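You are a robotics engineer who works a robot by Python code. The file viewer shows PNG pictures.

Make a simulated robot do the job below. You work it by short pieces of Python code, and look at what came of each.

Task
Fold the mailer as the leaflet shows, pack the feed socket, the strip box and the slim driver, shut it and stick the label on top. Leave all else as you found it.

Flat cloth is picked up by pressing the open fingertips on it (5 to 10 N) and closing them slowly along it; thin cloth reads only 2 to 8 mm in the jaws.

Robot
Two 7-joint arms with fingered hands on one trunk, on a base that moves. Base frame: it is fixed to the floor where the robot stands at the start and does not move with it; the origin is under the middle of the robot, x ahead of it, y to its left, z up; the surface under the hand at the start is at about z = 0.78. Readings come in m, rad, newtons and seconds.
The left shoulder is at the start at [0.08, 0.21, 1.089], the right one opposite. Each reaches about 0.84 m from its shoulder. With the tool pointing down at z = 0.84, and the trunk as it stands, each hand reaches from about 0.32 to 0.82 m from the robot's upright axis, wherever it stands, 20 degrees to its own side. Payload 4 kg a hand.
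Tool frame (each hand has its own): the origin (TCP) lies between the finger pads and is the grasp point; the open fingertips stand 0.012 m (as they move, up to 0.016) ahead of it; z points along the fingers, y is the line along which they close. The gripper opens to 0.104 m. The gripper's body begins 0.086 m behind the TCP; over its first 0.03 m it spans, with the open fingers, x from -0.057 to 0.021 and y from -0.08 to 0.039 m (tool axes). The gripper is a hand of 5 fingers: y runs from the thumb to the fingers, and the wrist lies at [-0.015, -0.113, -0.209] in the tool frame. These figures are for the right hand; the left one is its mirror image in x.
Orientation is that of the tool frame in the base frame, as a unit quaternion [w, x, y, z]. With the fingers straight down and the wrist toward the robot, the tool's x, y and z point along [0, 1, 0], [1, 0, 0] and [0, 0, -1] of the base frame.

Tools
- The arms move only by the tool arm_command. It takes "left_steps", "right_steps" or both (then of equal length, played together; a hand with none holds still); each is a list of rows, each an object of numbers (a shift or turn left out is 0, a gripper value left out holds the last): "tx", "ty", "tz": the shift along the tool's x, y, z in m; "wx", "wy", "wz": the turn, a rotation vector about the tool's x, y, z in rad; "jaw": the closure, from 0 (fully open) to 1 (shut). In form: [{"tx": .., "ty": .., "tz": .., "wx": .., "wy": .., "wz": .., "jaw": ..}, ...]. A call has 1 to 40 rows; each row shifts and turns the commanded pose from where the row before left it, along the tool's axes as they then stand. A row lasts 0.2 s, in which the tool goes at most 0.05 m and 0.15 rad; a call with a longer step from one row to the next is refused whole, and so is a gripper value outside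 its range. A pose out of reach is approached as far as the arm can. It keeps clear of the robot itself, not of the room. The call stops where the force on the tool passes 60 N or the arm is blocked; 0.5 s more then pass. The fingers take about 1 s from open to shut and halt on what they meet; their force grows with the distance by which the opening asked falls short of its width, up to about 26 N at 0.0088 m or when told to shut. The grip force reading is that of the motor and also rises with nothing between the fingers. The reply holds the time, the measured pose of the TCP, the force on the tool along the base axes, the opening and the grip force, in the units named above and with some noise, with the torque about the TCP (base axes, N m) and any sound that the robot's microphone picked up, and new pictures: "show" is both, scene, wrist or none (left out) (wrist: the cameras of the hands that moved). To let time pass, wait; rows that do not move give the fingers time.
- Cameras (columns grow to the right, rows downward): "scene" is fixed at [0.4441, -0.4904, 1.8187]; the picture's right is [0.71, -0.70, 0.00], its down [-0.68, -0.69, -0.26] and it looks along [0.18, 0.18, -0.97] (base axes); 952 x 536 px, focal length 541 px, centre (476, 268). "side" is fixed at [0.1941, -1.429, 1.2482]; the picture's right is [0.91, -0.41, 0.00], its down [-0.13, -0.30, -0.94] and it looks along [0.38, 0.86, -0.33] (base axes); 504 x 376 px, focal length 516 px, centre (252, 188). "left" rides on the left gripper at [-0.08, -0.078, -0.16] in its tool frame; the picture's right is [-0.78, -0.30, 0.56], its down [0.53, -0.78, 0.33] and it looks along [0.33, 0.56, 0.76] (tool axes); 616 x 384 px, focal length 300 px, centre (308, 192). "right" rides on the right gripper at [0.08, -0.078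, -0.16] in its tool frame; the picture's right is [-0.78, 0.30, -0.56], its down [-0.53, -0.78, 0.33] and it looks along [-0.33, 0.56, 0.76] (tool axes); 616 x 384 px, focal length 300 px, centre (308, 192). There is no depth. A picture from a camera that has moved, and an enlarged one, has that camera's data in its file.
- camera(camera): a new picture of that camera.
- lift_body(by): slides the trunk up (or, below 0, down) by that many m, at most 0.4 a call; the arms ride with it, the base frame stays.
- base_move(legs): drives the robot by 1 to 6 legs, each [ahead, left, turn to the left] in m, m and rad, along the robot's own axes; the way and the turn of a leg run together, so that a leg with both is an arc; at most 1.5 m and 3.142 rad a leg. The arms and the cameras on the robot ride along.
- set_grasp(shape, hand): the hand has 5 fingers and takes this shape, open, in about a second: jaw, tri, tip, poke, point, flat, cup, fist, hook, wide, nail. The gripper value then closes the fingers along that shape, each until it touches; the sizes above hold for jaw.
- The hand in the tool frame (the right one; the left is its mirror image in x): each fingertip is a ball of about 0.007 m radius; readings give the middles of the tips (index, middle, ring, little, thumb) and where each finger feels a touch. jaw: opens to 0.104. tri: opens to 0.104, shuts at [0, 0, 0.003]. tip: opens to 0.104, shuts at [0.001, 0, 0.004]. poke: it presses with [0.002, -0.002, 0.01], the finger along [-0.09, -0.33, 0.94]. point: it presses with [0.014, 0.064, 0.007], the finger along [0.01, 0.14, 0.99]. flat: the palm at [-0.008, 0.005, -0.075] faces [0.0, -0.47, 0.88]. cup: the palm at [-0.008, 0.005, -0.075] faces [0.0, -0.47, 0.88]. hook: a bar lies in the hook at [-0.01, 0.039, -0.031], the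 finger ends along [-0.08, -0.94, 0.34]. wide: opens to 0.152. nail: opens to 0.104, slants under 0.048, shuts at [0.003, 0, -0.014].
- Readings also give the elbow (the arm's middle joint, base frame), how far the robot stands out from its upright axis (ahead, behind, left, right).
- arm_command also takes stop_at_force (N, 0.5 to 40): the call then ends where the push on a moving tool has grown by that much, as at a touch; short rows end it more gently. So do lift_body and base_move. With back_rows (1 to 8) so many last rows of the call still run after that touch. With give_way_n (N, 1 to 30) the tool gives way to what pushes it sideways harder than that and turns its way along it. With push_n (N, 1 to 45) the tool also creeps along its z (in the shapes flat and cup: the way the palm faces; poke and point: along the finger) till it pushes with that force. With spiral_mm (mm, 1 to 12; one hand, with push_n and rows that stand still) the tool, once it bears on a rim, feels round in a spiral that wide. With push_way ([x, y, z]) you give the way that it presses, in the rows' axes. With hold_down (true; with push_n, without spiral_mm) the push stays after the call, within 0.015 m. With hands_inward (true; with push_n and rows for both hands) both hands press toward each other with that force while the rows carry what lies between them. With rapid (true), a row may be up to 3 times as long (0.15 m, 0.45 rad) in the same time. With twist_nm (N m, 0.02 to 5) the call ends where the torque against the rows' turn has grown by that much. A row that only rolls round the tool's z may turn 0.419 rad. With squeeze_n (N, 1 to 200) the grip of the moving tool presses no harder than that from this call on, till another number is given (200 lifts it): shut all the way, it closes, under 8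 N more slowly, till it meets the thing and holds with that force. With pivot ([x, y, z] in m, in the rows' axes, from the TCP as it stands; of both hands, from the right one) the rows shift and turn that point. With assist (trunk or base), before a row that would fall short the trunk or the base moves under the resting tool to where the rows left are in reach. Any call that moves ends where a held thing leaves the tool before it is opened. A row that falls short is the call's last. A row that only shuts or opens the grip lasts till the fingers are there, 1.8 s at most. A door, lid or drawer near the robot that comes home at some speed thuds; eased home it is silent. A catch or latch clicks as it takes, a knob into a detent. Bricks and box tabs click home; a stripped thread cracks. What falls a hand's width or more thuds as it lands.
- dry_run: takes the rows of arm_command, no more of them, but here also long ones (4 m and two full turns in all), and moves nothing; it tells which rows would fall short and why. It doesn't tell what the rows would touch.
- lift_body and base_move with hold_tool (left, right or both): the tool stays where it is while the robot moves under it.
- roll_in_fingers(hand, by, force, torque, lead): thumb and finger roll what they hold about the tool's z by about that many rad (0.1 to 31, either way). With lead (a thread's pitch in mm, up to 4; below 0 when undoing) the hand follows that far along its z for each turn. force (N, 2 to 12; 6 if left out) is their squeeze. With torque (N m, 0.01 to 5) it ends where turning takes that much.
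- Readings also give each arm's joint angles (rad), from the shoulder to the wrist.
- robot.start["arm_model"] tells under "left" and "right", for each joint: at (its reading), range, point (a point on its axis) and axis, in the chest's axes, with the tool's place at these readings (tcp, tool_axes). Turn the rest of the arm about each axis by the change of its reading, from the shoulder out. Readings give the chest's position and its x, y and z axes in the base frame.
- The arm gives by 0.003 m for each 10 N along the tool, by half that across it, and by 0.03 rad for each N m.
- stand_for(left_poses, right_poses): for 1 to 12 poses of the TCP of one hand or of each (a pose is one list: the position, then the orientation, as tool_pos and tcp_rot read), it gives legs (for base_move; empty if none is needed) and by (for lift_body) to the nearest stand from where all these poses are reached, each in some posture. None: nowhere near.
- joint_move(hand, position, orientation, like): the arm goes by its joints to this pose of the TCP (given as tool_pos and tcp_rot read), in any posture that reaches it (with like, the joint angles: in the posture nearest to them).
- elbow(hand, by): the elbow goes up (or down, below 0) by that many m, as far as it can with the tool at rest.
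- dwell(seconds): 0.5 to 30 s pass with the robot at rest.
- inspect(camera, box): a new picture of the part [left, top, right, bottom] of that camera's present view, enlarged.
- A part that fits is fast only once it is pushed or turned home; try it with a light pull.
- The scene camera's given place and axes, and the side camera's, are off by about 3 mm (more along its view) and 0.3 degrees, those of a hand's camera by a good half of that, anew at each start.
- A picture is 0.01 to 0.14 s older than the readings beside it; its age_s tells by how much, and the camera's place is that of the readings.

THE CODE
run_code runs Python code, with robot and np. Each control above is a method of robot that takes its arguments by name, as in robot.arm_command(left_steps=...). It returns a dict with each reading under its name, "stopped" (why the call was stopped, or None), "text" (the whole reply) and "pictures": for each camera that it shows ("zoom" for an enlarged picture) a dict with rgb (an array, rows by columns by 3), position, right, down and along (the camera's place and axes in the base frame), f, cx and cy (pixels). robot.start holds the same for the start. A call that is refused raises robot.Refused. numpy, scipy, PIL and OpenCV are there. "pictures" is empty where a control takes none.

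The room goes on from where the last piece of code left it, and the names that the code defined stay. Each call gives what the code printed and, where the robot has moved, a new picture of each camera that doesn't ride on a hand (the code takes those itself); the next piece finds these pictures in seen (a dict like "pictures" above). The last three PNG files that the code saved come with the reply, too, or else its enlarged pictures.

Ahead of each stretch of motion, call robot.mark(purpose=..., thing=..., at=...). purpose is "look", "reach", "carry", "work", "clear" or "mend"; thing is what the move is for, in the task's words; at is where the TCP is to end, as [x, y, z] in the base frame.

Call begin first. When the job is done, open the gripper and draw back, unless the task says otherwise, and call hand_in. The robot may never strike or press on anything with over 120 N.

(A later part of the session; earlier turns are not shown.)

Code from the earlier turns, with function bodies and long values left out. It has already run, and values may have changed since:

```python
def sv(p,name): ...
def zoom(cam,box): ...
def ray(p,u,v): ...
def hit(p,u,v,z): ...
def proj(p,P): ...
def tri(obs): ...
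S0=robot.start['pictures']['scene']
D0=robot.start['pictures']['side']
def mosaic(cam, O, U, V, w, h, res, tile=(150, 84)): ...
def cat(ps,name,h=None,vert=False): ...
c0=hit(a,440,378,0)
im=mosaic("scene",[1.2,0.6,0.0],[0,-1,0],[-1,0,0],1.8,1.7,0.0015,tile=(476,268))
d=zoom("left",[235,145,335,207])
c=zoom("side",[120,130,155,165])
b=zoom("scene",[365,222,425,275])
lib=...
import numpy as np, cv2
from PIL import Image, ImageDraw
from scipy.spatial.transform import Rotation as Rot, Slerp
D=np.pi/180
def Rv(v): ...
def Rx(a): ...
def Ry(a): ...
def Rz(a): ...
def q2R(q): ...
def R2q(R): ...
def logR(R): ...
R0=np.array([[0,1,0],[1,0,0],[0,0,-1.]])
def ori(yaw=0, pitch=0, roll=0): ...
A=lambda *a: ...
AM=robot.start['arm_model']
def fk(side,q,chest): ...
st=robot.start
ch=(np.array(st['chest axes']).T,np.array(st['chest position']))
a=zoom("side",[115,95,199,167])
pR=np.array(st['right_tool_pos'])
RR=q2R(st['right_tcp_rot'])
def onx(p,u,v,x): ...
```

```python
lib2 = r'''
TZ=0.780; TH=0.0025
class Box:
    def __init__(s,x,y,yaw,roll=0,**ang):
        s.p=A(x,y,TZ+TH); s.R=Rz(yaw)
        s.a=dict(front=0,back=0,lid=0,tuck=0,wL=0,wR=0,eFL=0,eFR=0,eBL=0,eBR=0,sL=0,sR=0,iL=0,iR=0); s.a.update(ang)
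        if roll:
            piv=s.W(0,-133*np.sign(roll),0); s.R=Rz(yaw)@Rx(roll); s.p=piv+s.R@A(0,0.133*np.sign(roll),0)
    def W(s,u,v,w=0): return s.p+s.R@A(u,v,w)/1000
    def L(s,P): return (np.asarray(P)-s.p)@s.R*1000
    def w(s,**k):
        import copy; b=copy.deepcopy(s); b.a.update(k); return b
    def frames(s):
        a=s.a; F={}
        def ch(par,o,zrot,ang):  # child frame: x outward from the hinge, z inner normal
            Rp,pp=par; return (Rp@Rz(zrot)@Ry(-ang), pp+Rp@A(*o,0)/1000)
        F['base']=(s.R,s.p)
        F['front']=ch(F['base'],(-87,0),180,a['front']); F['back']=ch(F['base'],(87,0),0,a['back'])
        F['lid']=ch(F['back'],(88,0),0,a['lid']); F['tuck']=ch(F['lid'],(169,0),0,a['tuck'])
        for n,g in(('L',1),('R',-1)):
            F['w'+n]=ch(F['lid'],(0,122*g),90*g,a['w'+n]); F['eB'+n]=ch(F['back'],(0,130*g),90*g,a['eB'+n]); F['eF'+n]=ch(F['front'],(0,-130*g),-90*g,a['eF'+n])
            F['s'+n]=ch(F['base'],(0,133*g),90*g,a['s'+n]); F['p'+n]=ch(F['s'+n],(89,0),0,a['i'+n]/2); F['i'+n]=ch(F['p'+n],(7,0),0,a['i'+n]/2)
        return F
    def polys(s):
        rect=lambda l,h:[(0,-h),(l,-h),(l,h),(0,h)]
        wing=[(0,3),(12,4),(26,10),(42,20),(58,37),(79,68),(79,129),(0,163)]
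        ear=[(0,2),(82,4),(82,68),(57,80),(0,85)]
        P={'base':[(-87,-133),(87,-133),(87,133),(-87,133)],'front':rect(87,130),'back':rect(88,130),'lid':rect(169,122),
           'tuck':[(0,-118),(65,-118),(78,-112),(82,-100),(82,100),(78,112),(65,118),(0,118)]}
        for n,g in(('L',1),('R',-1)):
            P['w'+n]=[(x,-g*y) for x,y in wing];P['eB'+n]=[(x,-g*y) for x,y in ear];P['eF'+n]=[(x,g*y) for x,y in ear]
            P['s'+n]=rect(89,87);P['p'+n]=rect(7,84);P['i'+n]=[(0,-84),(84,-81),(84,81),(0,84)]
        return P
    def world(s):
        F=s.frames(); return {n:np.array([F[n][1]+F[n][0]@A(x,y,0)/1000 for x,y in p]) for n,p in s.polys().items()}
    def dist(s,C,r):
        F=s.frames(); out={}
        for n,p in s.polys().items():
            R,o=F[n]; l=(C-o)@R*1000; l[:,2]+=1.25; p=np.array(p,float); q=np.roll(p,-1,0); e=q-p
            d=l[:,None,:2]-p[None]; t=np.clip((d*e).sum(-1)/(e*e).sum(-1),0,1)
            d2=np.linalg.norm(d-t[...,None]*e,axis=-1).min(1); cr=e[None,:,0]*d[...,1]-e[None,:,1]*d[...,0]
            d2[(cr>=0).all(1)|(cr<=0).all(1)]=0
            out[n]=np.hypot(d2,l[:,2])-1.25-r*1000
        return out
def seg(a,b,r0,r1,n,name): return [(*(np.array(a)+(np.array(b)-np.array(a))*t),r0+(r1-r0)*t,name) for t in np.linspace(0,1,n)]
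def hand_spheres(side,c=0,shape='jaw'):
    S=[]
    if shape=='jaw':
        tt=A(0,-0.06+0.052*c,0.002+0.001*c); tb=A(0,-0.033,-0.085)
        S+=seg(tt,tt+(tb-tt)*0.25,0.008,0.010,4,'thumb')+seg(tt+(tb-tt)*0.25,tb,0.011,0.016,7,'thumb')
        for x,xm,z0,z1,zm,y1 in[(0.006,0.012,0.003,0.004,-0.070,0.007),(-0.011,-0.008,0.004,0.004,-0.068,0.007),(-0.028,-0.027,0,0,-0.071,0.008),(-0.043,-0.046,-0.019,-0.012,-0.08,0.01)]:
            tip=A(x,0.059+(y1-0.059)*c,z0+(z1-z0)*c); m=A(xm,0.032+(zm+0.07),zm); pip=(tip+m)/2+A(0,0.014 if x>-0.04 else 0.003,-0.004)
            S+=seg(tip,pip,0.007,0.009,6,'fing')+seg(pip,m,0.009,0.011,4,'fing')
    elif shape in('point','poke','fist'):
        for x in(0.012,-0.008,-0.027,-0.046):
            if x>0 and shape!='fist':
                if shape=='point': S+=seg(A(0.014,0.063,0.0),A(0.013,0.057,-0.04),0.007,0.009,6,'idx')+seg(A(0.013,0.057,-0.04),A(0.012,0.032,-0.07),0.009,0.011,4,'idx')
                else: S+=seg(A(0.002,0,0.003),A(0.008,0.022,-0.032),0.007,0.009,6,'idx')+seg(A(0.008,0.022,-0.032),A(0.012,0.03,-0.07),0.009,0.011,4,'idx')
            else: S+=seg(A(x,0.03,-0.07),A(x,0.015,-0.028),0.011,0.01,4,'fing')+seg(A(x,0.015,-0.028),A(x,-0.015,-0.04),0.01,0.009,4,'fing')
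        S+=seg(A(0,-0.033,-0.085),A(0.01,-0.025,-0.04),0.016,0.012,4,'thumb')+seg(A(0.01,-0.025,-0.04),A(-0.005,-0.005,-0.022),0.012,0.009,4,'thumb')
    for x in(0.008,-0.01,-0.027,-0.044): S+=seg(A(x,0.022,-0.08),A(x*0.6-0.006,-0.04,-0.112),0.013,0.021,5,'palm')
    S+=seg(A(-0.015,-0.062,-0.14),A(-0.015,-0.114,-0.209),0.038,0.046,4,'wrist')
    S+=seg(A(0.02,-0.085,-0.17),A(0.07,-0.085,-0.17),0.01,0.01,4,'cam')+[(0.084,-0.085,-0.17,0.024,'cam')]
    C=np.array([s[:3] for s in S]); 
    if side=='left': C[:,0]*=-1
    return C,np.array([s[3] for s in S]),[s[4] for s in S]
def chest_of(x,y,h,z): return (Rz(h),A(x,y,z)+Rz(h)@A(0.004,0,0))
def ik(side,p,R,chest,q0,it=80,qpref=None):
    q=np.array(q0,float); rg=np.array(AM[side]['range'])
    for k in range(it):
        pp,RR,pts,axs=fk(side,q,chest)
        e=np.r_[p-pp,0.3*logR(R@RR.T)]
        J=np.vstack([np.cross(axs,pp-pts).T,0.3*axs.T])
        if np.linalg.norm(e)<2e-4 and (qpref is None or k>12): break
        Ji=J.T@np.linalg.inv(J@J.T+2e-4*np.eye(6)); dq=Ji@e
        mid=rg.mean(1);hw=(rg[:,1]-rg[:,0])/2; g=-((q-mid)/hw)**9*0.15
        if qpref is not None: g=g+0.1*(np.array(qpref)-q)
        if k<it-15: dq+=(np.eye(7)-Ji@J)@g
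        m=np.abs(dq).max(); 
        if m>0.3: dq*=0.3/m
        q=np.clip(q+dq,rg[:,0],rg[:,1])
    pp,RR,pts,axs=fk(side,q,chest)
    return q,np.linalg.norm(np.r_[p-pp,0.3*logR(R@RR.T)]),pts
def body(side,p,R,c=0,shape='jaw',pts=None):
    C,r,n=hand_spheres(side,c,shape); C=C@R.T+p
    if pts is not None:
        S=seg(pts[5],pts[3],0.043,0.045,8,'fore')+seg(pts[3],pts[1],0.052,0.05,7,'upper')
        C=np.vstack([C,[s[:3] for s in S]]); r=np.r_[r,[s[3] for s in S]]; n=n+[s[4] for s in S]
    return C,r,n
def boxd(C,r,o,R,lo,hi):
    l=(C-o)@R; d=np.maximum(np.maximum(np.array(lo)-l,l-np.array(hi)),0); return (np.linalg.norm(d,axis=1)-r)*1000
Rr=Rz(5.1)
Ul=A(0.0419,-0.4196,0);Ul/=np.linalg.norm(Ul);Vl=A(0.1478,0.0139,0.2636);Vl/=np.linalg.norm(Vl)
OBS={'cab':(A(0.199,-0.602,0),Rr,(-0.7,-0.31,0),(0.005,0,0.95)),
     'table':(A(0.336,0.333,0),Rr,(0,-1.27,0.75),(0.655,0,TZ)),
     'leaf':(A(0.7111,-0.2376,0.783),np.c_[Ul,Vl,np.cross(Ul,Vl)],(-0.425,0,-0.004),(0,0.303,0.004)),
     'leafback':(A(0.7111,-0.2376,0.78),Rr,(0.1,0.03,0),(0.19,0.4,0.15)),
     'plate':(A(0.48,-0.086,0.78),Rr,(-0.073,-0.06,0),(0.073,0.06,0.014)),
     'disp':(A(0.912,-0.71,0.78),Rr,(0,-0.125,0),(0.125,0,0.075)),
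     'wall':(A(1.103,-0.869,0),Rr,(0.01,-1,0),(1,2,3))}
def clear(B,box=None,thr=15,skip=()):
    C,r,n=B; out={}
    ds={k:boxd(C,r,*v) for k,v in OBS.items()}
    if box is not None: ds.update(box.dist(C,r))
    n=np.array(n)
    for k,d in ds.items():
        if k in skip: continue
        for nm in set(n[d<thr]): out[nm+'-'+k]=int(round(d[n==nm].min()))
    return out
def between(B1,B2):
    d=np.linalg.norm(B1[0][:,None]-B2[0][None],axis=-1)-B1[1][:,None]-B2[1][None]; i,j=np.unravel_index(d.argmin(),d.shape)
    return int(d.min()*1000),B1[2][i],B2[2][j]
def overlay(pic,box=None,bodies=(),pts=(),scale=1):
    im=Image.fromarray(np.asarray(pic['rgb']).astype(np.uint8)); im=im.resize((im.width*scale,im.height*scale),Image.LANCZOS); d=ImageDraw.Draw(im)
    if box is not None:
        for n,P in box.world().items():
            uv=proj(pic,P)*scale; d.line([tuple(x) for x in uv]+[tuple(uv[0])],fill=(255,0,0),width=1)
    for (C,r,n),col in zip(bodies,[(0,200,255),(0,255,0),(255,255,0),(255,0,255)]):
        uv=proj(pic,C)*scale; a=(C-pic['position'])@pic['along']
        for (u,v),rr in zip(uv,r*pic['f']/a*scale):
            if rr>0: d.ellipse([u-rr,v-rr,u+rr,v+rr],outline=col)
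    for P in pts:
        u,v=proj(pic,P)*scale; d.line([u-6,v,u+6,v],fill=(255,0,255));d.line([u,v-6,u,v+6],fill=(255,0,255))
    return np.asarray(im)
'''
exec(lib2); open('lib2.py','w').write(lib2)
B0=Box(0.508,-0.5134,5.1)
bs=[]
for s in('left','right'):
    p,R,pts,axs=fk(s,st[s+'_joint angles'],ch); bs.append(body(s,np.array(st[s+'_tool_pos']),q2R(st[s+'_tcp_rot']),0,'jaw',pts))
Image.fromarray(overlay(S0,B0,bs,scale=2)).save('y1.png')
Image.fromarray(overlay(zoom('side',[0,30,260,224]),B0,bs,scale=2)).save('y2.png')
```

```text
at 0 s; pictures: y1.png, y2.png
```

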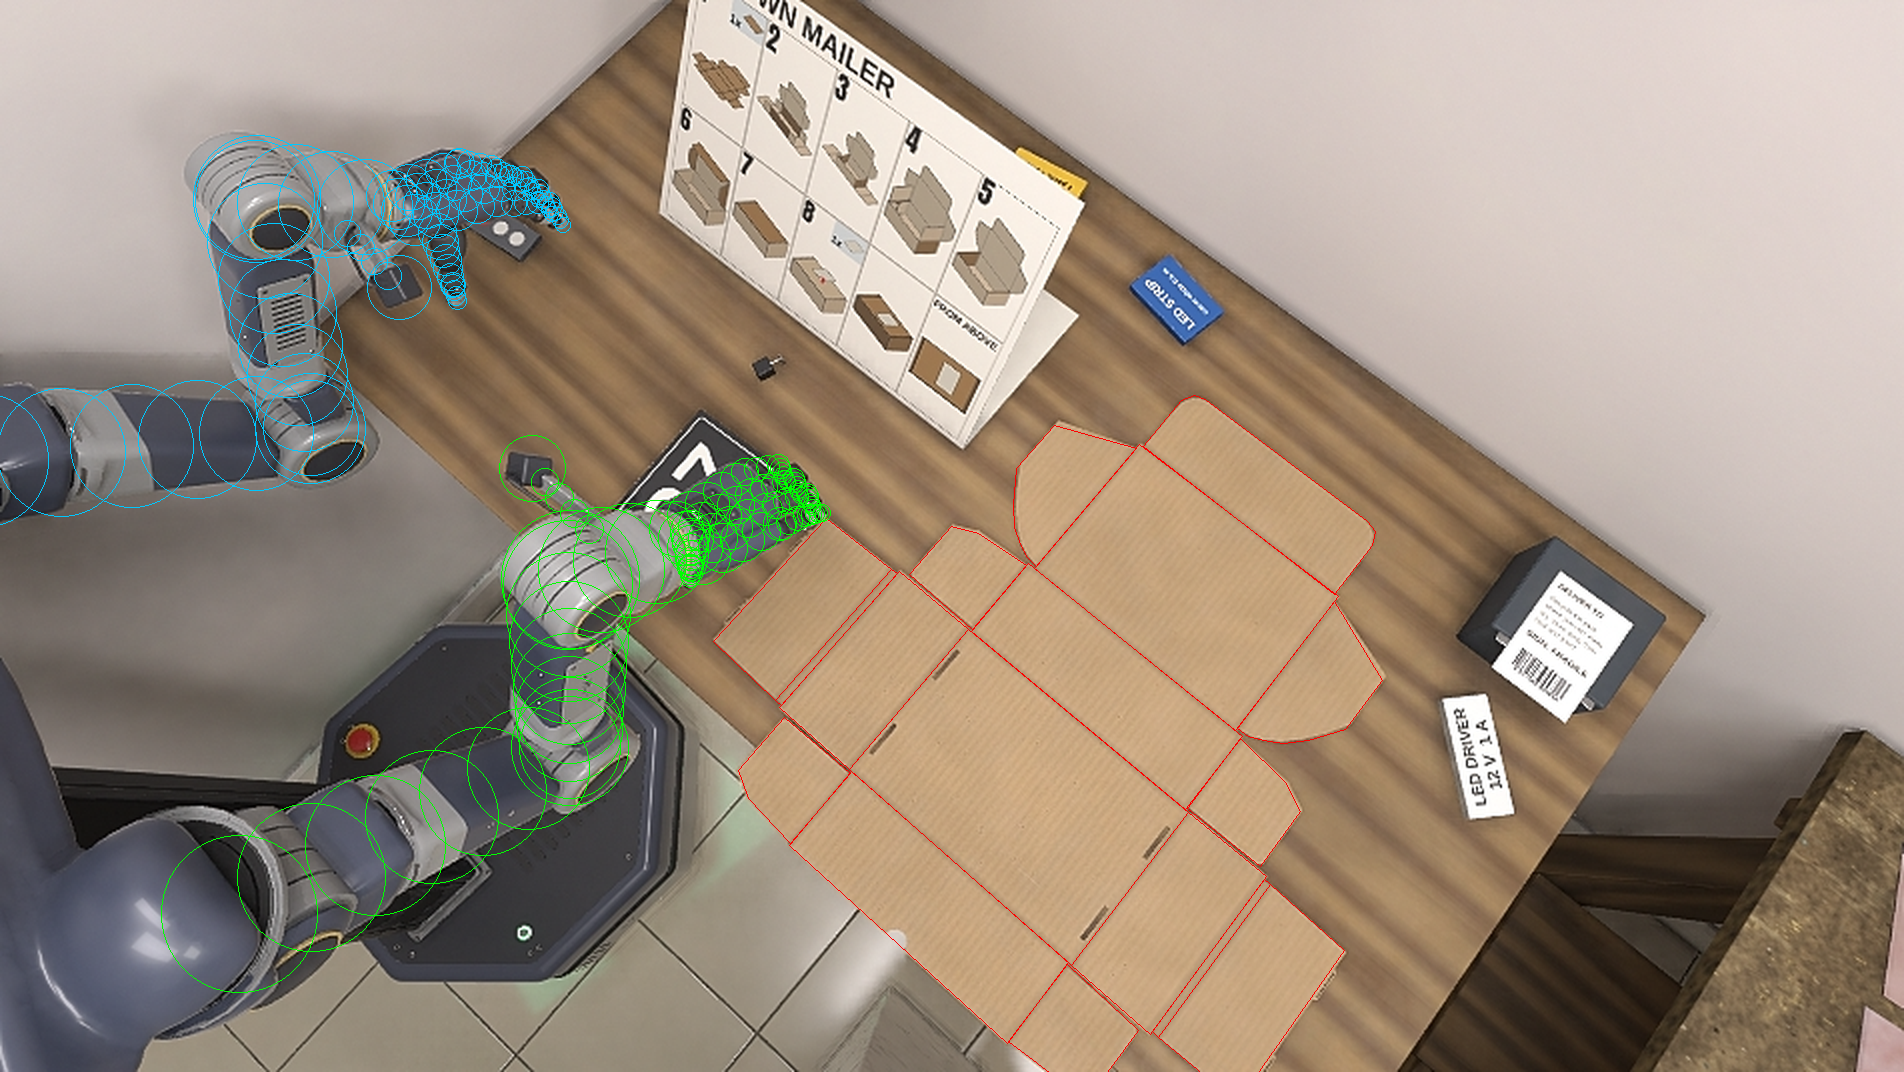

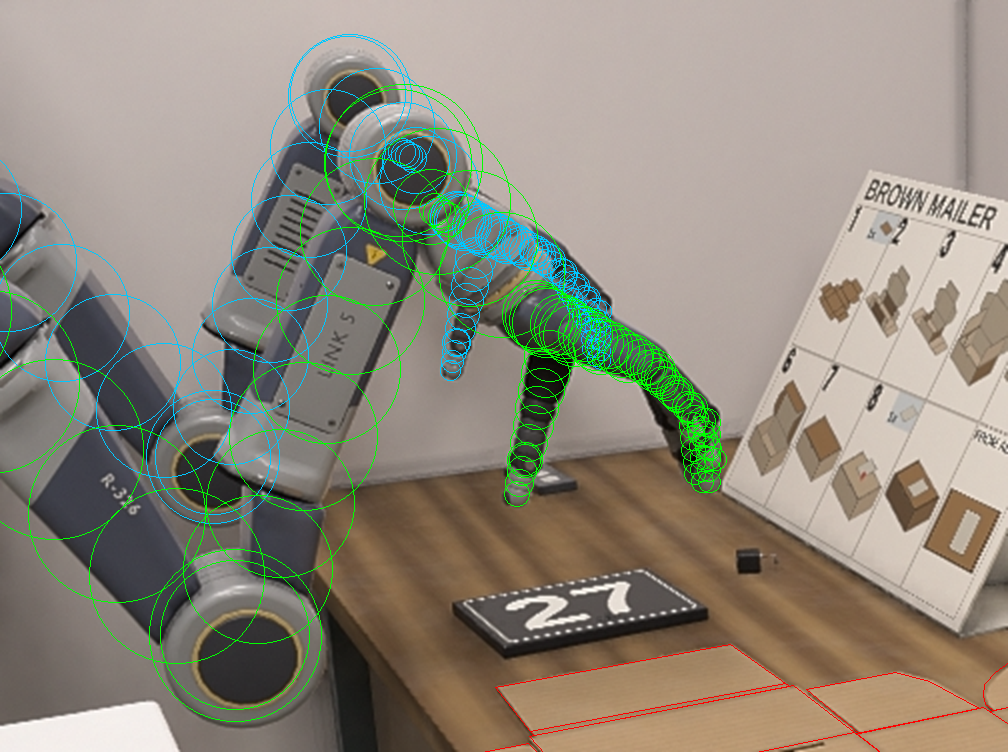

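```python
QN={'left':np.array([-0.086,0.5,0,1.5,0,-1.4,0]),'right':np.array([-0.03,0.5,0,1.5,0,-1.4,0])}
def thumb(c): return A(0,-0.06+0.052*c,0.002)
def front_pose(B,th,v=20,c=0.55,yaw=-8):
    pitch=np.interp(th,[0,45,100],[38,38,5]); R=B.R@ori(yaw,pitch)
    al=(pitch-1)*D; t=th*D
    n=A(np.sin(t),np.cos(t)); d=A(-np.cos(t),np.sin(t)); H=A(-87,0)
    E=H+87*d-2.5*n
    tipA=E-10*A(np.cos(al),np.sin(al))+20*A(np.sin(al),-np.cos(al))
    tipB=H+67*d-10.5*n
    k=np.clip((th-45)/10,0,1); tip=tipA*(1-k)+tipB*k
    return B.W(tip[0],v,tip[1])-R@thumb(c),R
def RL_wing(B,th,u=138,v=136,tilt=8):
    F=B.w(back=th).frames()['back']; Rb,ob=F
    R=Rb@Rx(tilt)@np.array([[-1,0,0],[0,0,-1],[0,-1,0.]])
    return ob+Rb@A(u,v,0)/1000,R
B1=Box(0.448,-0.5187,5.1)
keys=[]
for th in(0,30,60,90,125): keys.append(('right','front%d'%th,*front_pose(B0,th),0.55,B0.w(front=th)))
keys.append(('right','pinch',B1.W(-87,0,50),B1.R@ori(0),1,B1.w(front=90)))
keys.append(('right','holdR',B1.W(0,-270,11),B1.R@ori(-20),0.3,B1.w(front=90,back=125)))
keys.append(('right','sideR',B1.W(0,-300,20),B1.R@ori(-70),0.3,B1.w(front=90,back=90)))
keys.append(('left','holdL',B0.W(45,125,11),B0.R@ori(-80),0,B0.w(front=125)))
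for th in(20,55,90,125): keys.append(('left','wing%d'%th,*RL_wing(B1,th),0.5,B1.w(front=90,back=th)))
for stand in[(0,-0.29,0,1.3),(0,-0.28,-15,1.3),(-0.05,-0.28,-10,1.25),(0.03,-0.27,-20,1.33)]:
    print('---',stand); chs=chest_of(*stand); q=dict(QN)
    for s,n,p,R,c,B in keys:
        q[s],e,pts=ik(s,p,R,chs,q[s],qpref=QN[s])
        print(s[0],n,'err%.3f'%e,q[s].round(2),'el',pts[3].round(2),'wr',pts[5].round(2),clear(body(s,p,R,c,'jaw',pts),B,thr=10))
```

```text
--- (0, -0.29, 0, 1.3)
r front0 err0.000 [-0.   -0.57  0.05  1.41  0.01  0.46  0.02] el [-0.1  -0.5   1.06] wr [ 0.14 -0.51  0.87] {'thumb-front': -1, 'fing-front': 5}
r front30 err0.000 [ 0.   -0.62  0.04  1.6   0.01  0.32  0.02] el [-0.11 -0.5   1.07] wr [ 0.15 -0.51  0.92] {'thumb-front': 0}
r front60 err0.000 [ 0.01 -0.54  0.04  1.8   0.01 -0.11  0.01] el [-0.09 -0.5   1.05] wr [ 0.2  -0.51  0.98] {'thumb-front': -3}
r front90 err0.000 [ 0.01 -0.25  0.03  1.84 -0.   -0.76  0.01] el [-0.01 -0.5   1.01] wr [ 0.29 -0.51  1.04] {'thumb-front': 0}
r front125 err0.000 [ 0.   -0.03  0.03  1.69 -0.02 -0.92  0.02] el [ 0.05 -0.5   1.  ] wr [ 0.35 -0.51  1.05] {'thumb-front': 0}
r pinch err0.000 [ 0.04 -0.37  0.17  1.91  0.28 -0.94 -0.37] el [-0.04 -0.49  1.03] wr [ 0.25 -0.55  1.04] {'thumb-front': -3, 'fing-front': 0}
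r holdR err0.000 [ 0.51  0.38  0.41  1.1   0.29 -0.96 -0.78] el [ 0.17 -0.54  1.02] wr [ 0.36 -0.77  1.  ] {'thumb-table': 5, 'fing-table': 2, 'cam-wR': -15, 'thumb-iR': 1, 'fing-iR': 0}
r sideR err0.000 [ 0.35  0.41  0.37  1.09 -0.49 -0.91  0.58] el [ 0.18 -0.53  1.02] wr [ 0.41 -0.72  1.01] {'thumb-iR': 10}
l holdL err0.000 [-0.43  0.75  0.06  0.53  0.58 -0.95 -1.2 ] el [ 0.26 -0.16  1.07] wr [ 0.53 -0.27  1.  ] {'thumb-table': 3, 'fing-table': 2, 'fing-base': 0, 'fing-back': 5, 'thumb-sL': 1}
l wing20 err0.081 [-0.16  1.01  0.56  0.03  0.56 -0.7   0.9 ] el [ 0.32 -0.13  1.13] wr [ 0.59 -0.16  0.99] {'fing-table': -7, 'palm-wL': 8}
l wing55 err0.000 [-0.57  0.43  0.5   0.93  0.99 -0.62  0.61] el [ 0.17 -0.15  1.02] wr [ 0.46 -0.19  0.96] {'palm-wL': 8}
l wing90 err0.000 [-0.89  0.16  0.63  1.05  2.22 -0.54 -0.83] el [ 0.09 -0.11  1.  ] wr [ 0.36 -0.2   0.91] {'palm-wL': 8}
l wing125 err0.000 [-1.08  0.48  1.8   0.56  1.57 -1.52 -1.6 ] el [ 0.13 -0.21  1.04] wr [ 0.32 -0.2   0.8 ] {'palm-wL': 8, 'fore-iL': -13, 'wrist-iL': -16}
--- (0, -0.28, -15, 1.3)
r front0 err0.000 [-0.2  -0.41  0.01  1.35 -0.05  0.36  0.05] el [-0.11 -0.5   1.03] wr [ 0.14 -0.51  0.87] {'thumb-front': -1, 'fing-front': 5}
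r front30 err0.000 [-0.21 -0.45  0.01  1.54 -0.04  0.22  0.04] el [-0.12 -0.5   1.04] wr [ 0.15 -0.51  0.92] {'thumb-front': 0}
r front60 err0.000 [-0.18 -0.34 -0.03  1.7   0.01 -0.21 -0.02] el [-0.09 -0.49  1.02] wr [ 0.2  -0.51  0.98] {'thumb-front': -3}
r front90 err0.000 [-0.13 -0.05 -0.1   1.68 -0.02 -0.8   0.03] el [-0.01 -0.5   1.  ] wr [ 0.29 -0.51  1.04] {'thumb-front': 0}
r front125 err0.000 [-0.15  0.16 -0.11  1.5  -0.03 -0.93  0.06] el [ 0.05 -0.51  1.  ] wr [ 0.35 -0.51  1.05] {'thumb-front': 0}
r pinch err0.000 [-0.06 -0.16  0.    1.78  0.21 -1.   -0.35] el [-0.04 -0.49  1.01] wr [ 0.25 -0.55  1.04] {'thumb-front': -3, 'fing-front': 0}
r holdR err0.000 [ 0.32  0.51  0.19  0.9   0.27 -0.86 -0.63] el [ 0.14 -0.57  1.03] wr [ 0.36 -0.77  1.  ] {'thumb-table': 5, 'fing-table': 2, 'cam-wR': -15, 'thumb-iR': 1, 'fing-iR': 0}
r sideR err0.000 [ 0.21  0.57  0.08  0.84 -0.49 -0.91  0.78] el [ 0.16 -0.57  1.04] wr [ 0.41 -0.72  1.01] {'thumb-iR': 10}
l holdL err0.000 [-0.14  0.51 -0.02  0.9   0.58 -1.05 -1.09] el [ 0.25 -0.15  1.03] wr [ 0.53 -0.27  1.  ] {'thumb-table': 3, 'fing-table': 2, 'fing-base': 0, 'fing-back': 5, 'thumb-sL': 1}
l wing20 err0.000 [-0.11  0.65  0.55  0.58  0.59 -0.97  1.1 ] el [ 0.29 -0.17  1.05] wr [ 0.57 -0.18  0.96] {'fing-table': -7, 'palm-wL': 8}
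l wing55 err0.000 [-0.31  0.22  0.39  1.17  1.03 -0.6   0.73] el [ 0.17 -0.13  1.  ] wr [ 0.46 -0.19  0.96] {'palm-wL': 8}
l wing90 err0.000 [ 0.14 -0.05 -0.27  1.22  2.44 -0.49 -0.94] el [ 0.1  -0.09  1.  ] wr [ 0.36 -0.2   0.91] {'palm-wL': 8}
l wing125 err0.000 [-0.31  0.02  0.07  0.76  2.86 -1.23 -1.81] el [ 0.12 -0.09  1.  ] wr [ 0.32 -0.2   0.8 ] {'palm-wL': 8, 'fore-iL': -13, 'wrist-iL': -16}
--- (-0.05, -0.28, -10, 1.25)
r front0 err0.000 [-0.16 -0.39  0.04  1.53 -0.02  0.17  0.04] el [-0.14 -0.5   0.98] wr [ 0.14 -0.51  0.87] {'thumb-front': -1, 'fing-front': 5}
r front30 err0.000 [-0.16 -0.4   0.03  1.69  0.    0.02  0.01] el [-0.14 -0.5   0.98] wr [ 0.15 -0.51  0.92] {'thumb-front': 0}
r front60 err0.000 [-0.1  -0.24 -0.02  1.8   0.01 -0.41 -0.01] el [-0.1  -0.49  0.96] wr [ 0.2  -0.51  0.98] {'thumb-front': -3}
r front90 err0.000 [-0.09  0.09 -0.05  1.72 -0.01 -0.98  0.02] el [ 0.   -0.5   0.95] wr [ 0.29 -0.51  1.04] {'thumb-front': 0}
r front125 err0.000 [-0.11  0.29 -0.06  1.51 -0.02 -1.07  0.05] el [ 0.06 -0.51  0.96] wr [ 0.35 -0.51  1.05] {'thumb-front': 0}
r pinch err0.000 [ 0.   -0.02  0.02  1.83  0.18 -1.19 -0.3 ] el [-0.03 -0.5   0.95] wr [ 0.25 -0.55  1.04] {'thumb-front': -3, 'fing-front': 0}
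r holdR err0.000 [ 0.37  0.61  0.18  0.93  0.21 -0.96 -0.54] el [ 0.13 -0.58  0.99] wr [ 0.36 -0.77  1.  ] {'fore-cab': 0, 'upper-cab': 0, 'thumb-table': 5, 'fing-table': 2, 'cam-wR': -15, 'thumb-iR': 1, 'fing-iR': 0}
r sideR err0.000 [ 0.27  0.68  0.08  0.85 -0.48 -1.02  0.76] el [ 0.15 -0.57  1.  ] wr [ 0.41 -0.72  1.01] {'thumb-iR': 10}
l holdL err0.000 [-0.22  0.77  0.05  0.67  0.54 -1.1  -1.12] el [ 0.25 -0.16  1.02] wr [ 0.53 -0.27  1.  ] {'thumb-table': 3, 'fing-table': 2, 'fing-base': 0, 'fing-back': 5, 'thumb-sL': 1}
l wing20 err0.000 [-0.07  0.95  0.55  0.23  0.48 -0.9   1.11] el [ 0.29 -0.15  1.06] wr [ 0.57 -0.18  0.96] {'fing-table': -7, 'palm-wL': 8}
l wing55 err0.000 [-0.39  0.46  0.52  1.06  0.82 -0.73  0.8 ] el [ 0.16 -0.16  0.97] wr [ 0.46 -0.19  0.96] {'palm-wL': 8}
l wing90 err0.000 [-0.53  0.14  0.42  1.22  1.99 -0.45 -0.52] el [ 0.08 -0.11  0.95] wr [ 0.36 -0.2   0.91] {'palm-wL': 8}
l wing125 err0.000 [-1.07  0.21  1.16  0.87  2.34 -1.15 -1.53] el [ 0.07 -0.15  0.96] wr [ 0.32 -0.2   0.8 ] {'palm-wL': 8, 'fore-iL': -13, 'wrist-iL': -16}
--- (0.03, -0.27, -20, 1.33)
r front0 err0.000 [-0.3  -0.38  0.05  1.22 -0.11  0.47  0.1 ] el [-0.09 -0.49  1.06] wr [ 0.14 -0.51  0.87] {'thumb-front': -1, 'fing-front': 5}
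r front30 err0.000 [-0.32 -0.43  0.05  1.42 -0.08  0.32  0.1 ] el [-0.11 -0.49  1.07] wr [ 0.15 -0.51  0.92] {'thumb-front': 0}
r front60 err0.000 [-0.36 -0.36  0.06  1.6   0.07 -0.1  -0.05] el [-0.09 -0.5   1.06] wr [ 0.2  -0.51  0.98] {'thumb-front': -3}
r front90 err0.000 [-0.19 -0.09 -0.09  1.62  0.02 -0.69 -0.03] el [-0.01 -0.49  1.03] wr [ 0.29 -0.51  1.04] {'thumb-front': 0}
r front125 err0.000 [-0.19  0.11 -0.13  1.45 -0.   -0.83  0.03] el [ 0.05 -0.5   1.03] wr [ 0.35 -0.51  1.05] {'thumb-front': 0}
r pinch err0.000 [-0.09 -0.2  -0.    1.71  0.26 -0.91 -0.44] el [-0.04 -0.48  1.04] wr [ 0.25 -0.55  1.04] {'thumb-front': -3, 'fing-front': 0}
r holdR err0.000 [ 0.31  0.52  0.11  0.79  0.35 -0.76 -0.7 ] el [ 0.14 -0.57  1.06] wr [ 0.36 -0.77  1.  ] {'thumb-table': 5, 'fing-table': 2, 'cam-wR': -15, 'thumb-iR': 1, 'fing-iR': 0}
r sideR err0.000 [ 0.17  0.57  0.05  0.75 -0.5  -0.81  0.82] el [ 0.16 -0.57  1.07] wr [ 0.41 -0.72  1.01] {'thumb-iR': 10}
l holdL err0.000 [-0.09  0.37 -0.03  1.    0.58 -0.99 -1.07] el [ 0.26 -0.14  1.04] wr [ 0.53 -0.27  1.  ] {'thumb-table': 3, 'fing-table': 2, 'fing-base': 0, 'fing-back': 5, 'thumb-sL': 1}
l wing20 err0.000 [-0.1   0.5   0.56  0.71  0.67 -0.95  1.08] el [ 0.29 -0.17  1.06] wr [ 0.57 -0.18  0.96] {'fing-table': -7, 'palm-wL': 8}
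l wing55 err0.000 [-0.09  0.07  0.15  1.21  1.2  -0.49  0.64] el [ 0.18 -0.1   1.03] wr [ 0.46 -0.19  0.96] {'palm-wL': 8}
l wing90 err0.000 [ 1.47 -0.41 -0.9   1.19  1.74 -0.91 -0.8 ] el [ 0.11 -0.21  1.06] wr [ 0.36 -0.2   0.91] {'palm-wL': 8}
l wing125 err0.001 [ 1.87 -0.36 -0.96  0.65  1.78 -1.61 -1.66] el [ 0.16 -0.22  1.05] wr [ 0.32 -0.2   0.8 ] {'palm-wL': 8, 'fore-iL': -13, 'wrist-iL': -16}
at 0 s; pictures: none, as the robot has not moved
```

```python
lib3 = r'''
from scipy.interpolate import PchipInterpolator
CMD={}; JAW={'left':0.0,'right':0.0}; SHAPE={'left':'jaw','right':'jaw'}; LAST=None
def meas(s,r=None):
    r=r or LAST; return np.array(r[s+'_tool_pos']),q2R(r[s+'_tcp_rot'])
def sync(*ss):
    for s in ss or('left','right'): CMD[s]=meas(s)
def chest(): return (np.array(LAST['chest axes']).T,np.array(LAST['chest position']))
def rep(r,sides=('left','right'),full=False):
    global LAST; LAST=r
    known=('left_','right_','clock','trunk','robot x','stands','chest')
    extra=[l for l in r['text'].split('\n') if not l.startswith(known)]
    print('t',r['clock'],'stopped',r['stopped'],extra if extra else '')
    for s in sides:
        p,R=meas(s,r); e=(p-CMD[s][0])*1000 if s in CMD else p*0; er=logR(R@CMD[s][1].T)/D if s in CMD else p*0
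        print(' ',s[0],p.round(4),'dev',e.round(1),er.round(1),'F',r[s+'_wrist_force'],'w',r[s+'_gripper_width'],'g',r[s+'_gripper_force'],'el',np.round(r[s+'_elbow'],2),{k:v for k,v in r.items() if k.startswith(s) and ('touch' in k or 'mean' in k)})
        if full: print('    q',r[s+'_joint angles'],'tips',r[s+'_fingertips'],'T',r[s+'_wrist_torque'])
    return r
def path(s,keys,step=0.04,rstep=0.12,n=None,start=None,ease=True):
    p0,R0_,j0=start if start is not None else (*CMD[s],JAW[s])
    P=[np.array(p0)];RS=[R0_];J=[j0]
    for k in keys:
        P.append(np.array(k[0],float)); RS.append(k[1] if k[1] is not None else RS[-1]); J.append(k[2] if len(k)>2 and k[2] is not None else J[-1])
    T=[0]
    for i in range(1,len(P)): T.append(T[-1]+max(np.linalg.norm(P[i]-P[i-1])/step,np.linalg.norm(logR(RS[i-1].T@RS[i]))/rstep,abs(J[i]-J[i-1])/0.25,1e-3))
    T=np.array(T); N=n or max(1,int(np.ceil(T[-1]*(1.15 if ease else 1)-1e-6)))
    f=PchipInterpolator(T,np.array(P)); sl=Slerp(T,Rot.from_matrix(np.array(RS)))
    while True:
        x=np.linspace(0,1,N+1)[1:]
        if ease: x=0.65*x+0.35*(3*x*x-2*x**3)
        t=np.clip(x*T[-1],0,T[-1]); out=list(zip(f(t),sl(t).as_matrix(),np.interp(t,T,J)))
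        pr=[(P[0],RS[0])]+out
        if all(np.linalg.norm(b[0]-a[0])<0.0495 and np.linalg.norm(logR(a[1].T@b[1]))<0.148 for a,b in zip(pr,pr[1:])): return out
        N+=1
def both(kl,kr,**kw):
    a=path('left',kl,**kw); b=path('right',kr,**kw); n=max(len(a),len(b))
    while True:
        a=path('left',kl,n=n,**kw); b=path('right',kr,n=n,**kw)
        if len(a)==len(b): return a,b
        n=max(len(a),len(b))
def rows(s,poses,start=None):
    p,R=start or CMD[s]; out=[]; j=JAW[s]
    for q,Q,jj in poses:
        t=R.T@(q-p); w=logR(R.T@Q); d=dict(zip(('tx','ty','tz','wx','wy','wz'),[round(float(x),6) for x in(*t,*w)]))
        if abs(jj-j)>1e-6: d['jaw']=float(np.clip(jj,0,1)); j=jj
        out.append(d); p,R=q,Q
    return out
def still(s,n,jaw=None,after=None):
    p,R,j=after[-1] if after else (*CMD[s],JAW[s]); return [(p,R,j if jaw is None else jaw)]*n
def pad(L,R):
    if L and R:
        n=max(len(L),len(R)); L=L+[L[-1]]*(n-len(L)); R=R+[R[-1]]*(n-len(R))
    return L,R
def run(L=None,R=None,full=False,**kw):
    L,R=pad(L,R); n=len(L or R)
    for i in range(0,n,40):
        a={}
        for s,X in(('left',L),('right',R)):
            if X: a[s+'_steps']=rows(s,X[i:i+40])
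        r=robot.arm_command(**a,**kw)
        for s,X in(('left',L),('right',R)):
            if X: x=X[i:i+40][-1]; CMD[s]=(x[0],x[1]); JAW[s]=x[2]
        rep(r,full=full)
        if r['stopped']: break
    return r
def dry(L=None,R=None):
    L,R=pad(L,R); a={}
    for s,X in(('left',L),('right',R)):
        if X:
            if len(X)>40: X=X[1::2]+([X[-1]] if len(X)%2 else [])
            a[s+'_steps']=rows(s,X)
    print('DRY',robot.dry_run(**a)['text'])
def check(L=None,R=None,box=None,thr=10,every=1,skip=(),chs=None,q0=None):
    L,R=pad(L,R); n=len(L or R); chs=chs or chest(); q=q0 or {s:np.array(LAST[s+'_joint angles']) for s in('left','right')}; worst={}; mb=(999,)
    for i in list(range(0,n,every))+[n-1]:
        Bs=[]; bx=box(i) if callable(box) else box
        for s,X in(('left',L),('right',R)):
            p,Q,j=X[i] if X else (*CMD[s],JAW[s])
            q[s],e,pts=ik(s,p,Q,chs,q[s],it=40)
            if e>0.003: worst.setdefault(s[0]+' IK',[]).append((-int(e*1000),i))
            B=body(s,p,Q,j,SHAPE[s] if SHAPE[s] in('point','poke','fist') else 'jaw',pts); Bs.append(B)
            for k,v in clear(B,bx,thr,skip).items(): worst.setdefault(s[0]+' '+k,[]).append((v,i))
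        mb=min(mb,between(*Bs)+(i,))
    print('n',n,'hands',mb,'q',{s[0]:q[s].round(2).tolist() for s in q}); print({k:'%d@%d[%d-%d]'%(*min(v),v[0][1],v[-1][1]) for k,v in worst.items()})
def mark(purpose,thing,at): robot.mark(purpose=purpose,thing=thing,at=[round(float(x),4) for x in at])
def cam(c): return robot.camera(camera=c)['pictures'][c]
def zat(c,P,w):
    b=cam(c); H,W=b['rgb'].shape[:2]; u,v=proj(b,P); h=w*H/W
    x=int(np.clip(u-w/2,0,W-w)); y=int(np.clip(v-h/2,0,H-h)); return zoom(c,[x,y,int(x+w),int(y+h)])
'''
exec(lib3); open('lib3.py','w').write(lib3)
LAST=robot.start; sync()
mark('reach','mailer',[0.53,-0.29,0.91])
rep(robot.lift_body(by=0.21,hold_tool='both'),full=True)
r=robot.base_move(legs=[[0.044,-0.277,-0.31]]); LAST=r; sync(); rep(r,full=True); print(r['robot x, y, heading'],r['chest position'])
```

```text
t 3.6 stopped None 
  l [0.5062 0.1588 0.9121] dev [-0.8  0.3 -1.7] [0. 0. 0.] F [-0.1, -0.2, -0.7] w 0.1038 g 0.1 el [0.12 0.21 1.  ] {}
    q [-0.072, 0.199, -0.049, 1.726, -0.066, -1.285, 0.12] tips [[-0.0061, 0.0577, 0.0031], [0.011, 0.0591, 0.0047], [0.028, 0.0599, -0.0001], [0.0436, 0.0574, -0.0183], [-0.0007, -0.0595, 0.0023]] T [0.04, 0.04, 0.0]
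  r [ 0.4867 -0.1851  0.903 ] dev [-0.1  0.2 -0.5] [0. 0. 0.] F [-0.1, 0.6, -0.1] w 0.104 g 0.1 el [ 0.09 -0.21  1.  ] {}
    q [-0.035, 0.105, 0.003, 1.789, -0.021, -1.248, 0.031] tips [[0.0062, 0.0576, 0.0032], [-0.0113, 0.0594, 0.0037], [-0.0282, 0.0584, -0.0001], [-0.0429, 0.0565, -0.0195], [0.0002, -0.0586, 0.0024]] T [-0.01, -0.01, -0.01]
t 6.1 stopped None 
  l [ 0.5317 -0.2828  0.9143] dev [0. 0. 0.] [0. 0. 0.] F [-0.5, 1.0, 0.2] w 0.1038 g 0.0 el [ 0.18 -0.12  1.  ] {}
    q [-0.072, 0.201, -0.049, 1.728, -0.066, -1.286, 0.12] tips [[-0.0061, 0.0577, 0.0031], [0.011, 0.0591, 0.0047], [0.028, 0.0599, -0.0001], [0.0436, 0.0574, -0.0183], [-0.0007, -0.0595, 0.0023]] T [0.03, 0.02, 0.04]
  r [ 0.4062 -0.6062  0.9038] dev [0. 0. 0.] [0. 0. 0.] F [0.3, -0.5, 0.1] w 0.104 g 0.0 el [ 0.02 -0.51  1.  ] {}
    q [-0.035, 0.106, 0.003, 1.791, -0.019, -1.251, 0.031] tips [[0.0062, 0.0576, 0.0032], [-0.0113, 0.0594, 0.0037], [-0.0282, 0.0584, -0.0001], [-0.0429, 0.0565, -0.0195], [0.0002, -0.0586, 0.0024]] T [0.0, -0.01, -0.03]
[-0.0006, -0.278, -0.307] [0.0034, -0.2827, 1.2985]
at 6 s; pictures: scene, side
```

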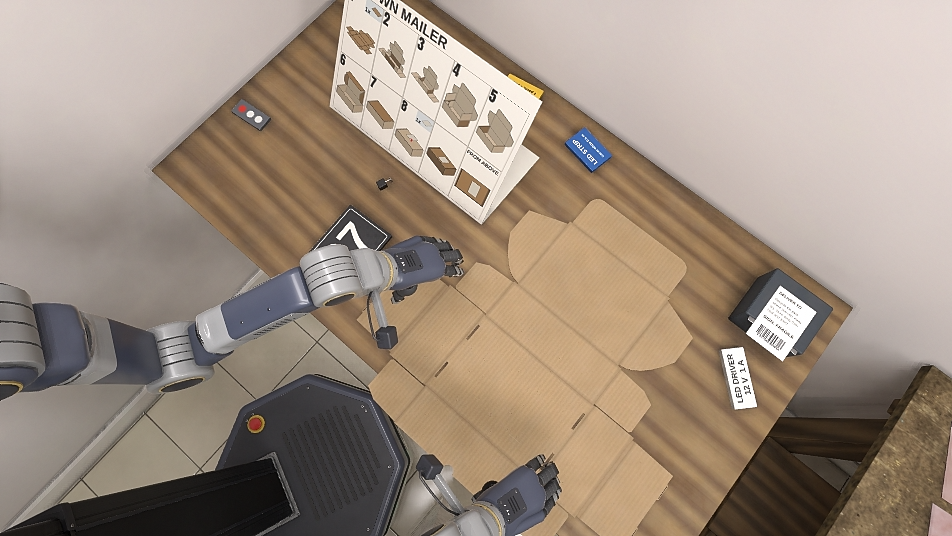

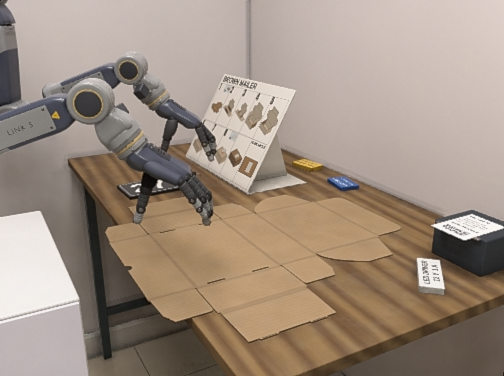

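```python
def tips(s,r=None):
    r=r or LAST; p,R=meas(s,r); return np.array(r[s+'_fingertips'])@R.T+p
a=overlay(cam('left'),B0,scale=1); b=overlay(cam('right'),B0,scale=1)
cat([a,b],'y1.png')
slots=lambda B:[B.W(u,v) for u in(-63.5,-27.5,27.5,63.5) for v in(-126.5,126.5)]
ims=[]
for c,P,w in(('left',B0.W(0,126),200),('right',B0.W(0,126),120),('right',B0.W(-174,0),200)):
    ims.append(overlay(zat(c,P,w),B0,pts=slots(B0)))
cat(ims,'y2.png')
ims=[overlay(zat('side',tips(s).mean(0),84),pts=tips(s)) for s in('left','right')]+[overlay(zat('scene',tips('left').mean(0),150),pts=tips('left'))]
cat(ims,'y3.png')
```

```text
at 6 s; pictures: y1.png, y2.png, y3.png
```

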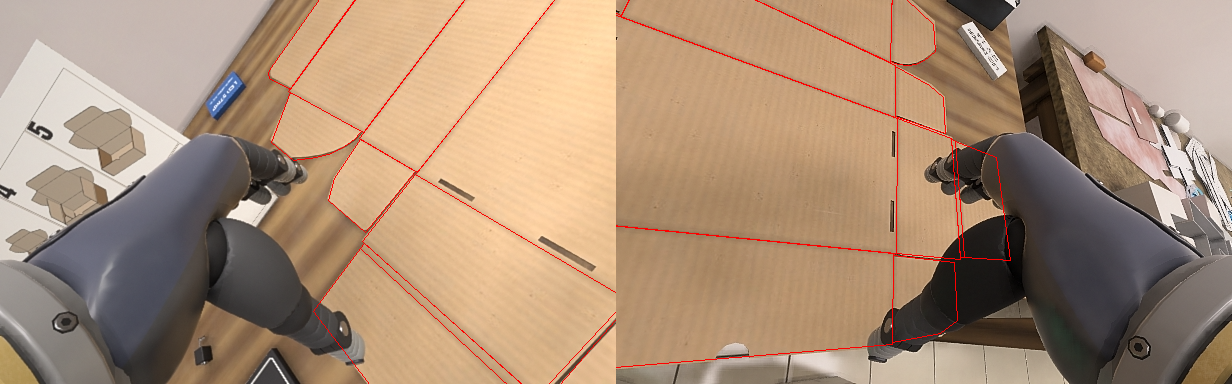

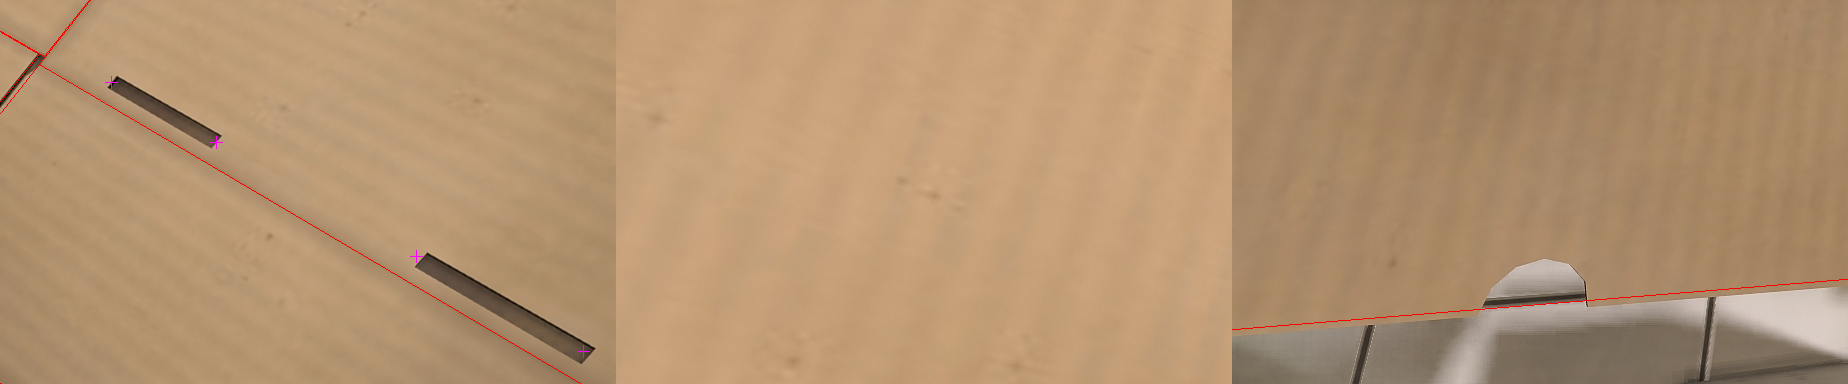

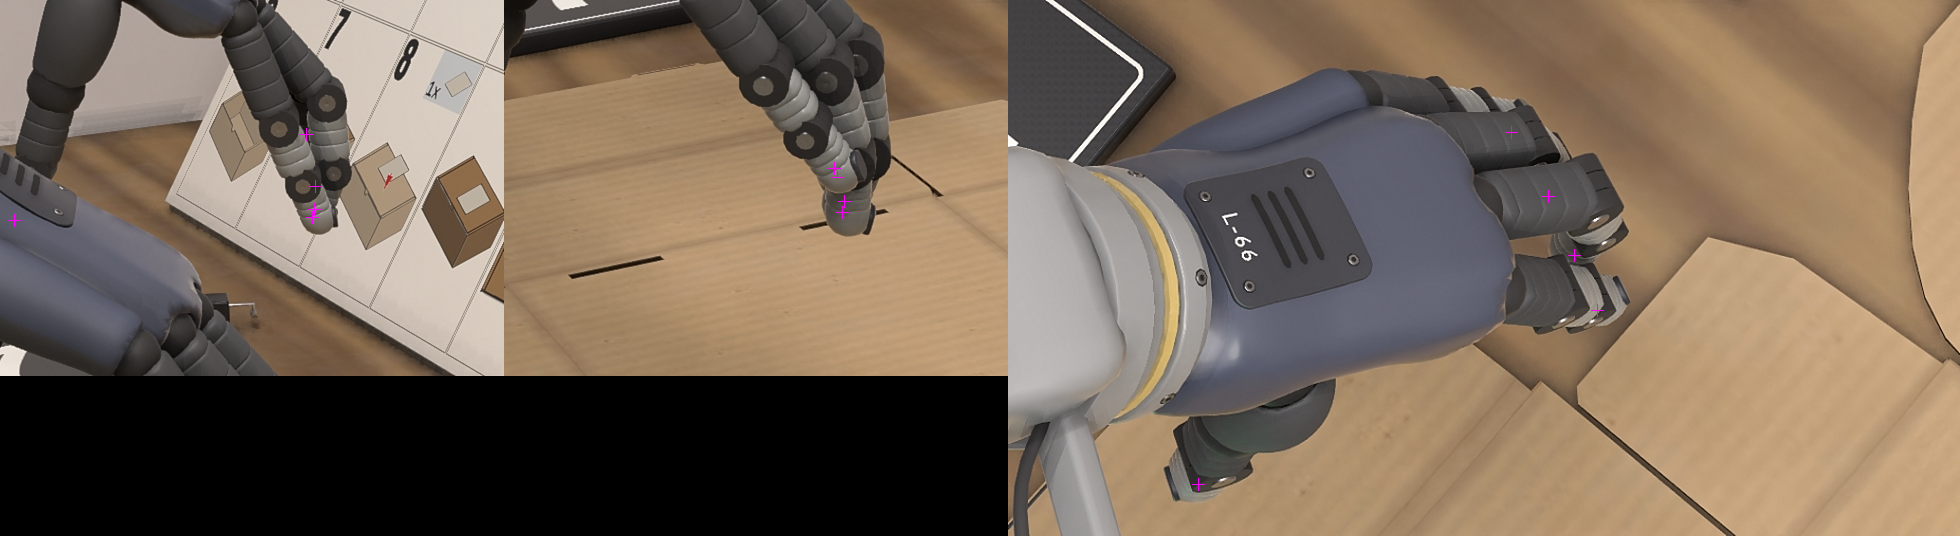

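```python
def front_pose(B,th,v=30,c=0.45,yaw=-8):
    pitch=np.interp(th,[0,45,100],[40,40,5]); R=B.R@ori(yaw,pitch)
    al=(pitch-3)*D; t=th*D
    n=A(np.sin(t),np.cos(t)); d=A(-np.cos(t),np.sin(t)); H=A(-88,0)
    E=H+87*d-2.5*n
    tipA=E-10*A(np.cos(al),np.sin(al))+20*A(np.sin(al),-np.cos(al))
    tipB=H+67*d-10.5*n
    k=np.clip((th-45)/10,0,1); tip=tipA*(1-k)+tipB*k
    return B.W(tip[0],v,tip[1])-R@thumb(c),R,c
p0,Rf,c=front_pose(B0,0)
RL=B0.R@ori(-85); pL=B0.W(40,128,16)
kl=[(pL+A(0,0.01,0.035),RL),(pL,RL)]
back=-B0.R[:,0]
kr=[(p0+back*0.035+A(0,0,0.04),Rf,c),(p0+back*0.012+A(0,0,0.0),Rf,c)]
L,R=both(kl,kr); check(L,R,B0); dry(L,R)
CM=dict(CMD)
arc=[front_pose(B0,t) for t in range(0,131,5)]
check([(pL,RL,0)],arc,lambda i:B0.w(front=5*i))
```

```text
n 12 hands (133, 'cam', 'cam', 0) q {'l': [-0.01, 0.49, -0.13, 0.96, 0.64, -1.12, -1.14], 'r': [-0.18, -0.42, -0.06, 1.35, -0.06, 0.41, 0.02]}
{'l thumb-table': '8@11[11-11]', 'l fing-table': '7@11[11-11]', 'l fing-base': '5@11[11-11]', 'l thumb-sL': '6@11[11-11]'}
DRY every row is in reach
left fingertips at the last pose, as now bent (base frame): [[0.54, -0.439, 0.796], [0.557, -0.437, 0.795], [0.574, -0.435, 0.799], [0.588, -0.43, 0.818], [0.525, -0.323, 0.797]]
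right fingertips at the last pose, as now bent (base frame): [[0.395, -0.495, 0.818], [0.396, -0.512, 0.818], [0.392, -0.529, 0.821], [0.378, -0.543, 0.834], [0.305, -0.497, 0.744]]
n 27 hands (30, 'fing', 'fing', 26) q {'l': [-0.0, 0.49, -0.15, 0.96, 0.65, -1.12, -1.13], 'r': [0.0, 0.24, -0.41, 1.43, -0.03, -0.92, 0.19]}
{'l thumb-table': '8@0[0-26]', 'l fing-table': '7@0[0-26]', 'l fing-base': '5@0[0-26]', 'l thumb-sL': '6@0[0-26]', 'r thumb-front': '-3@11[0-26]'}
at 6 s; pictures: scene, side
```

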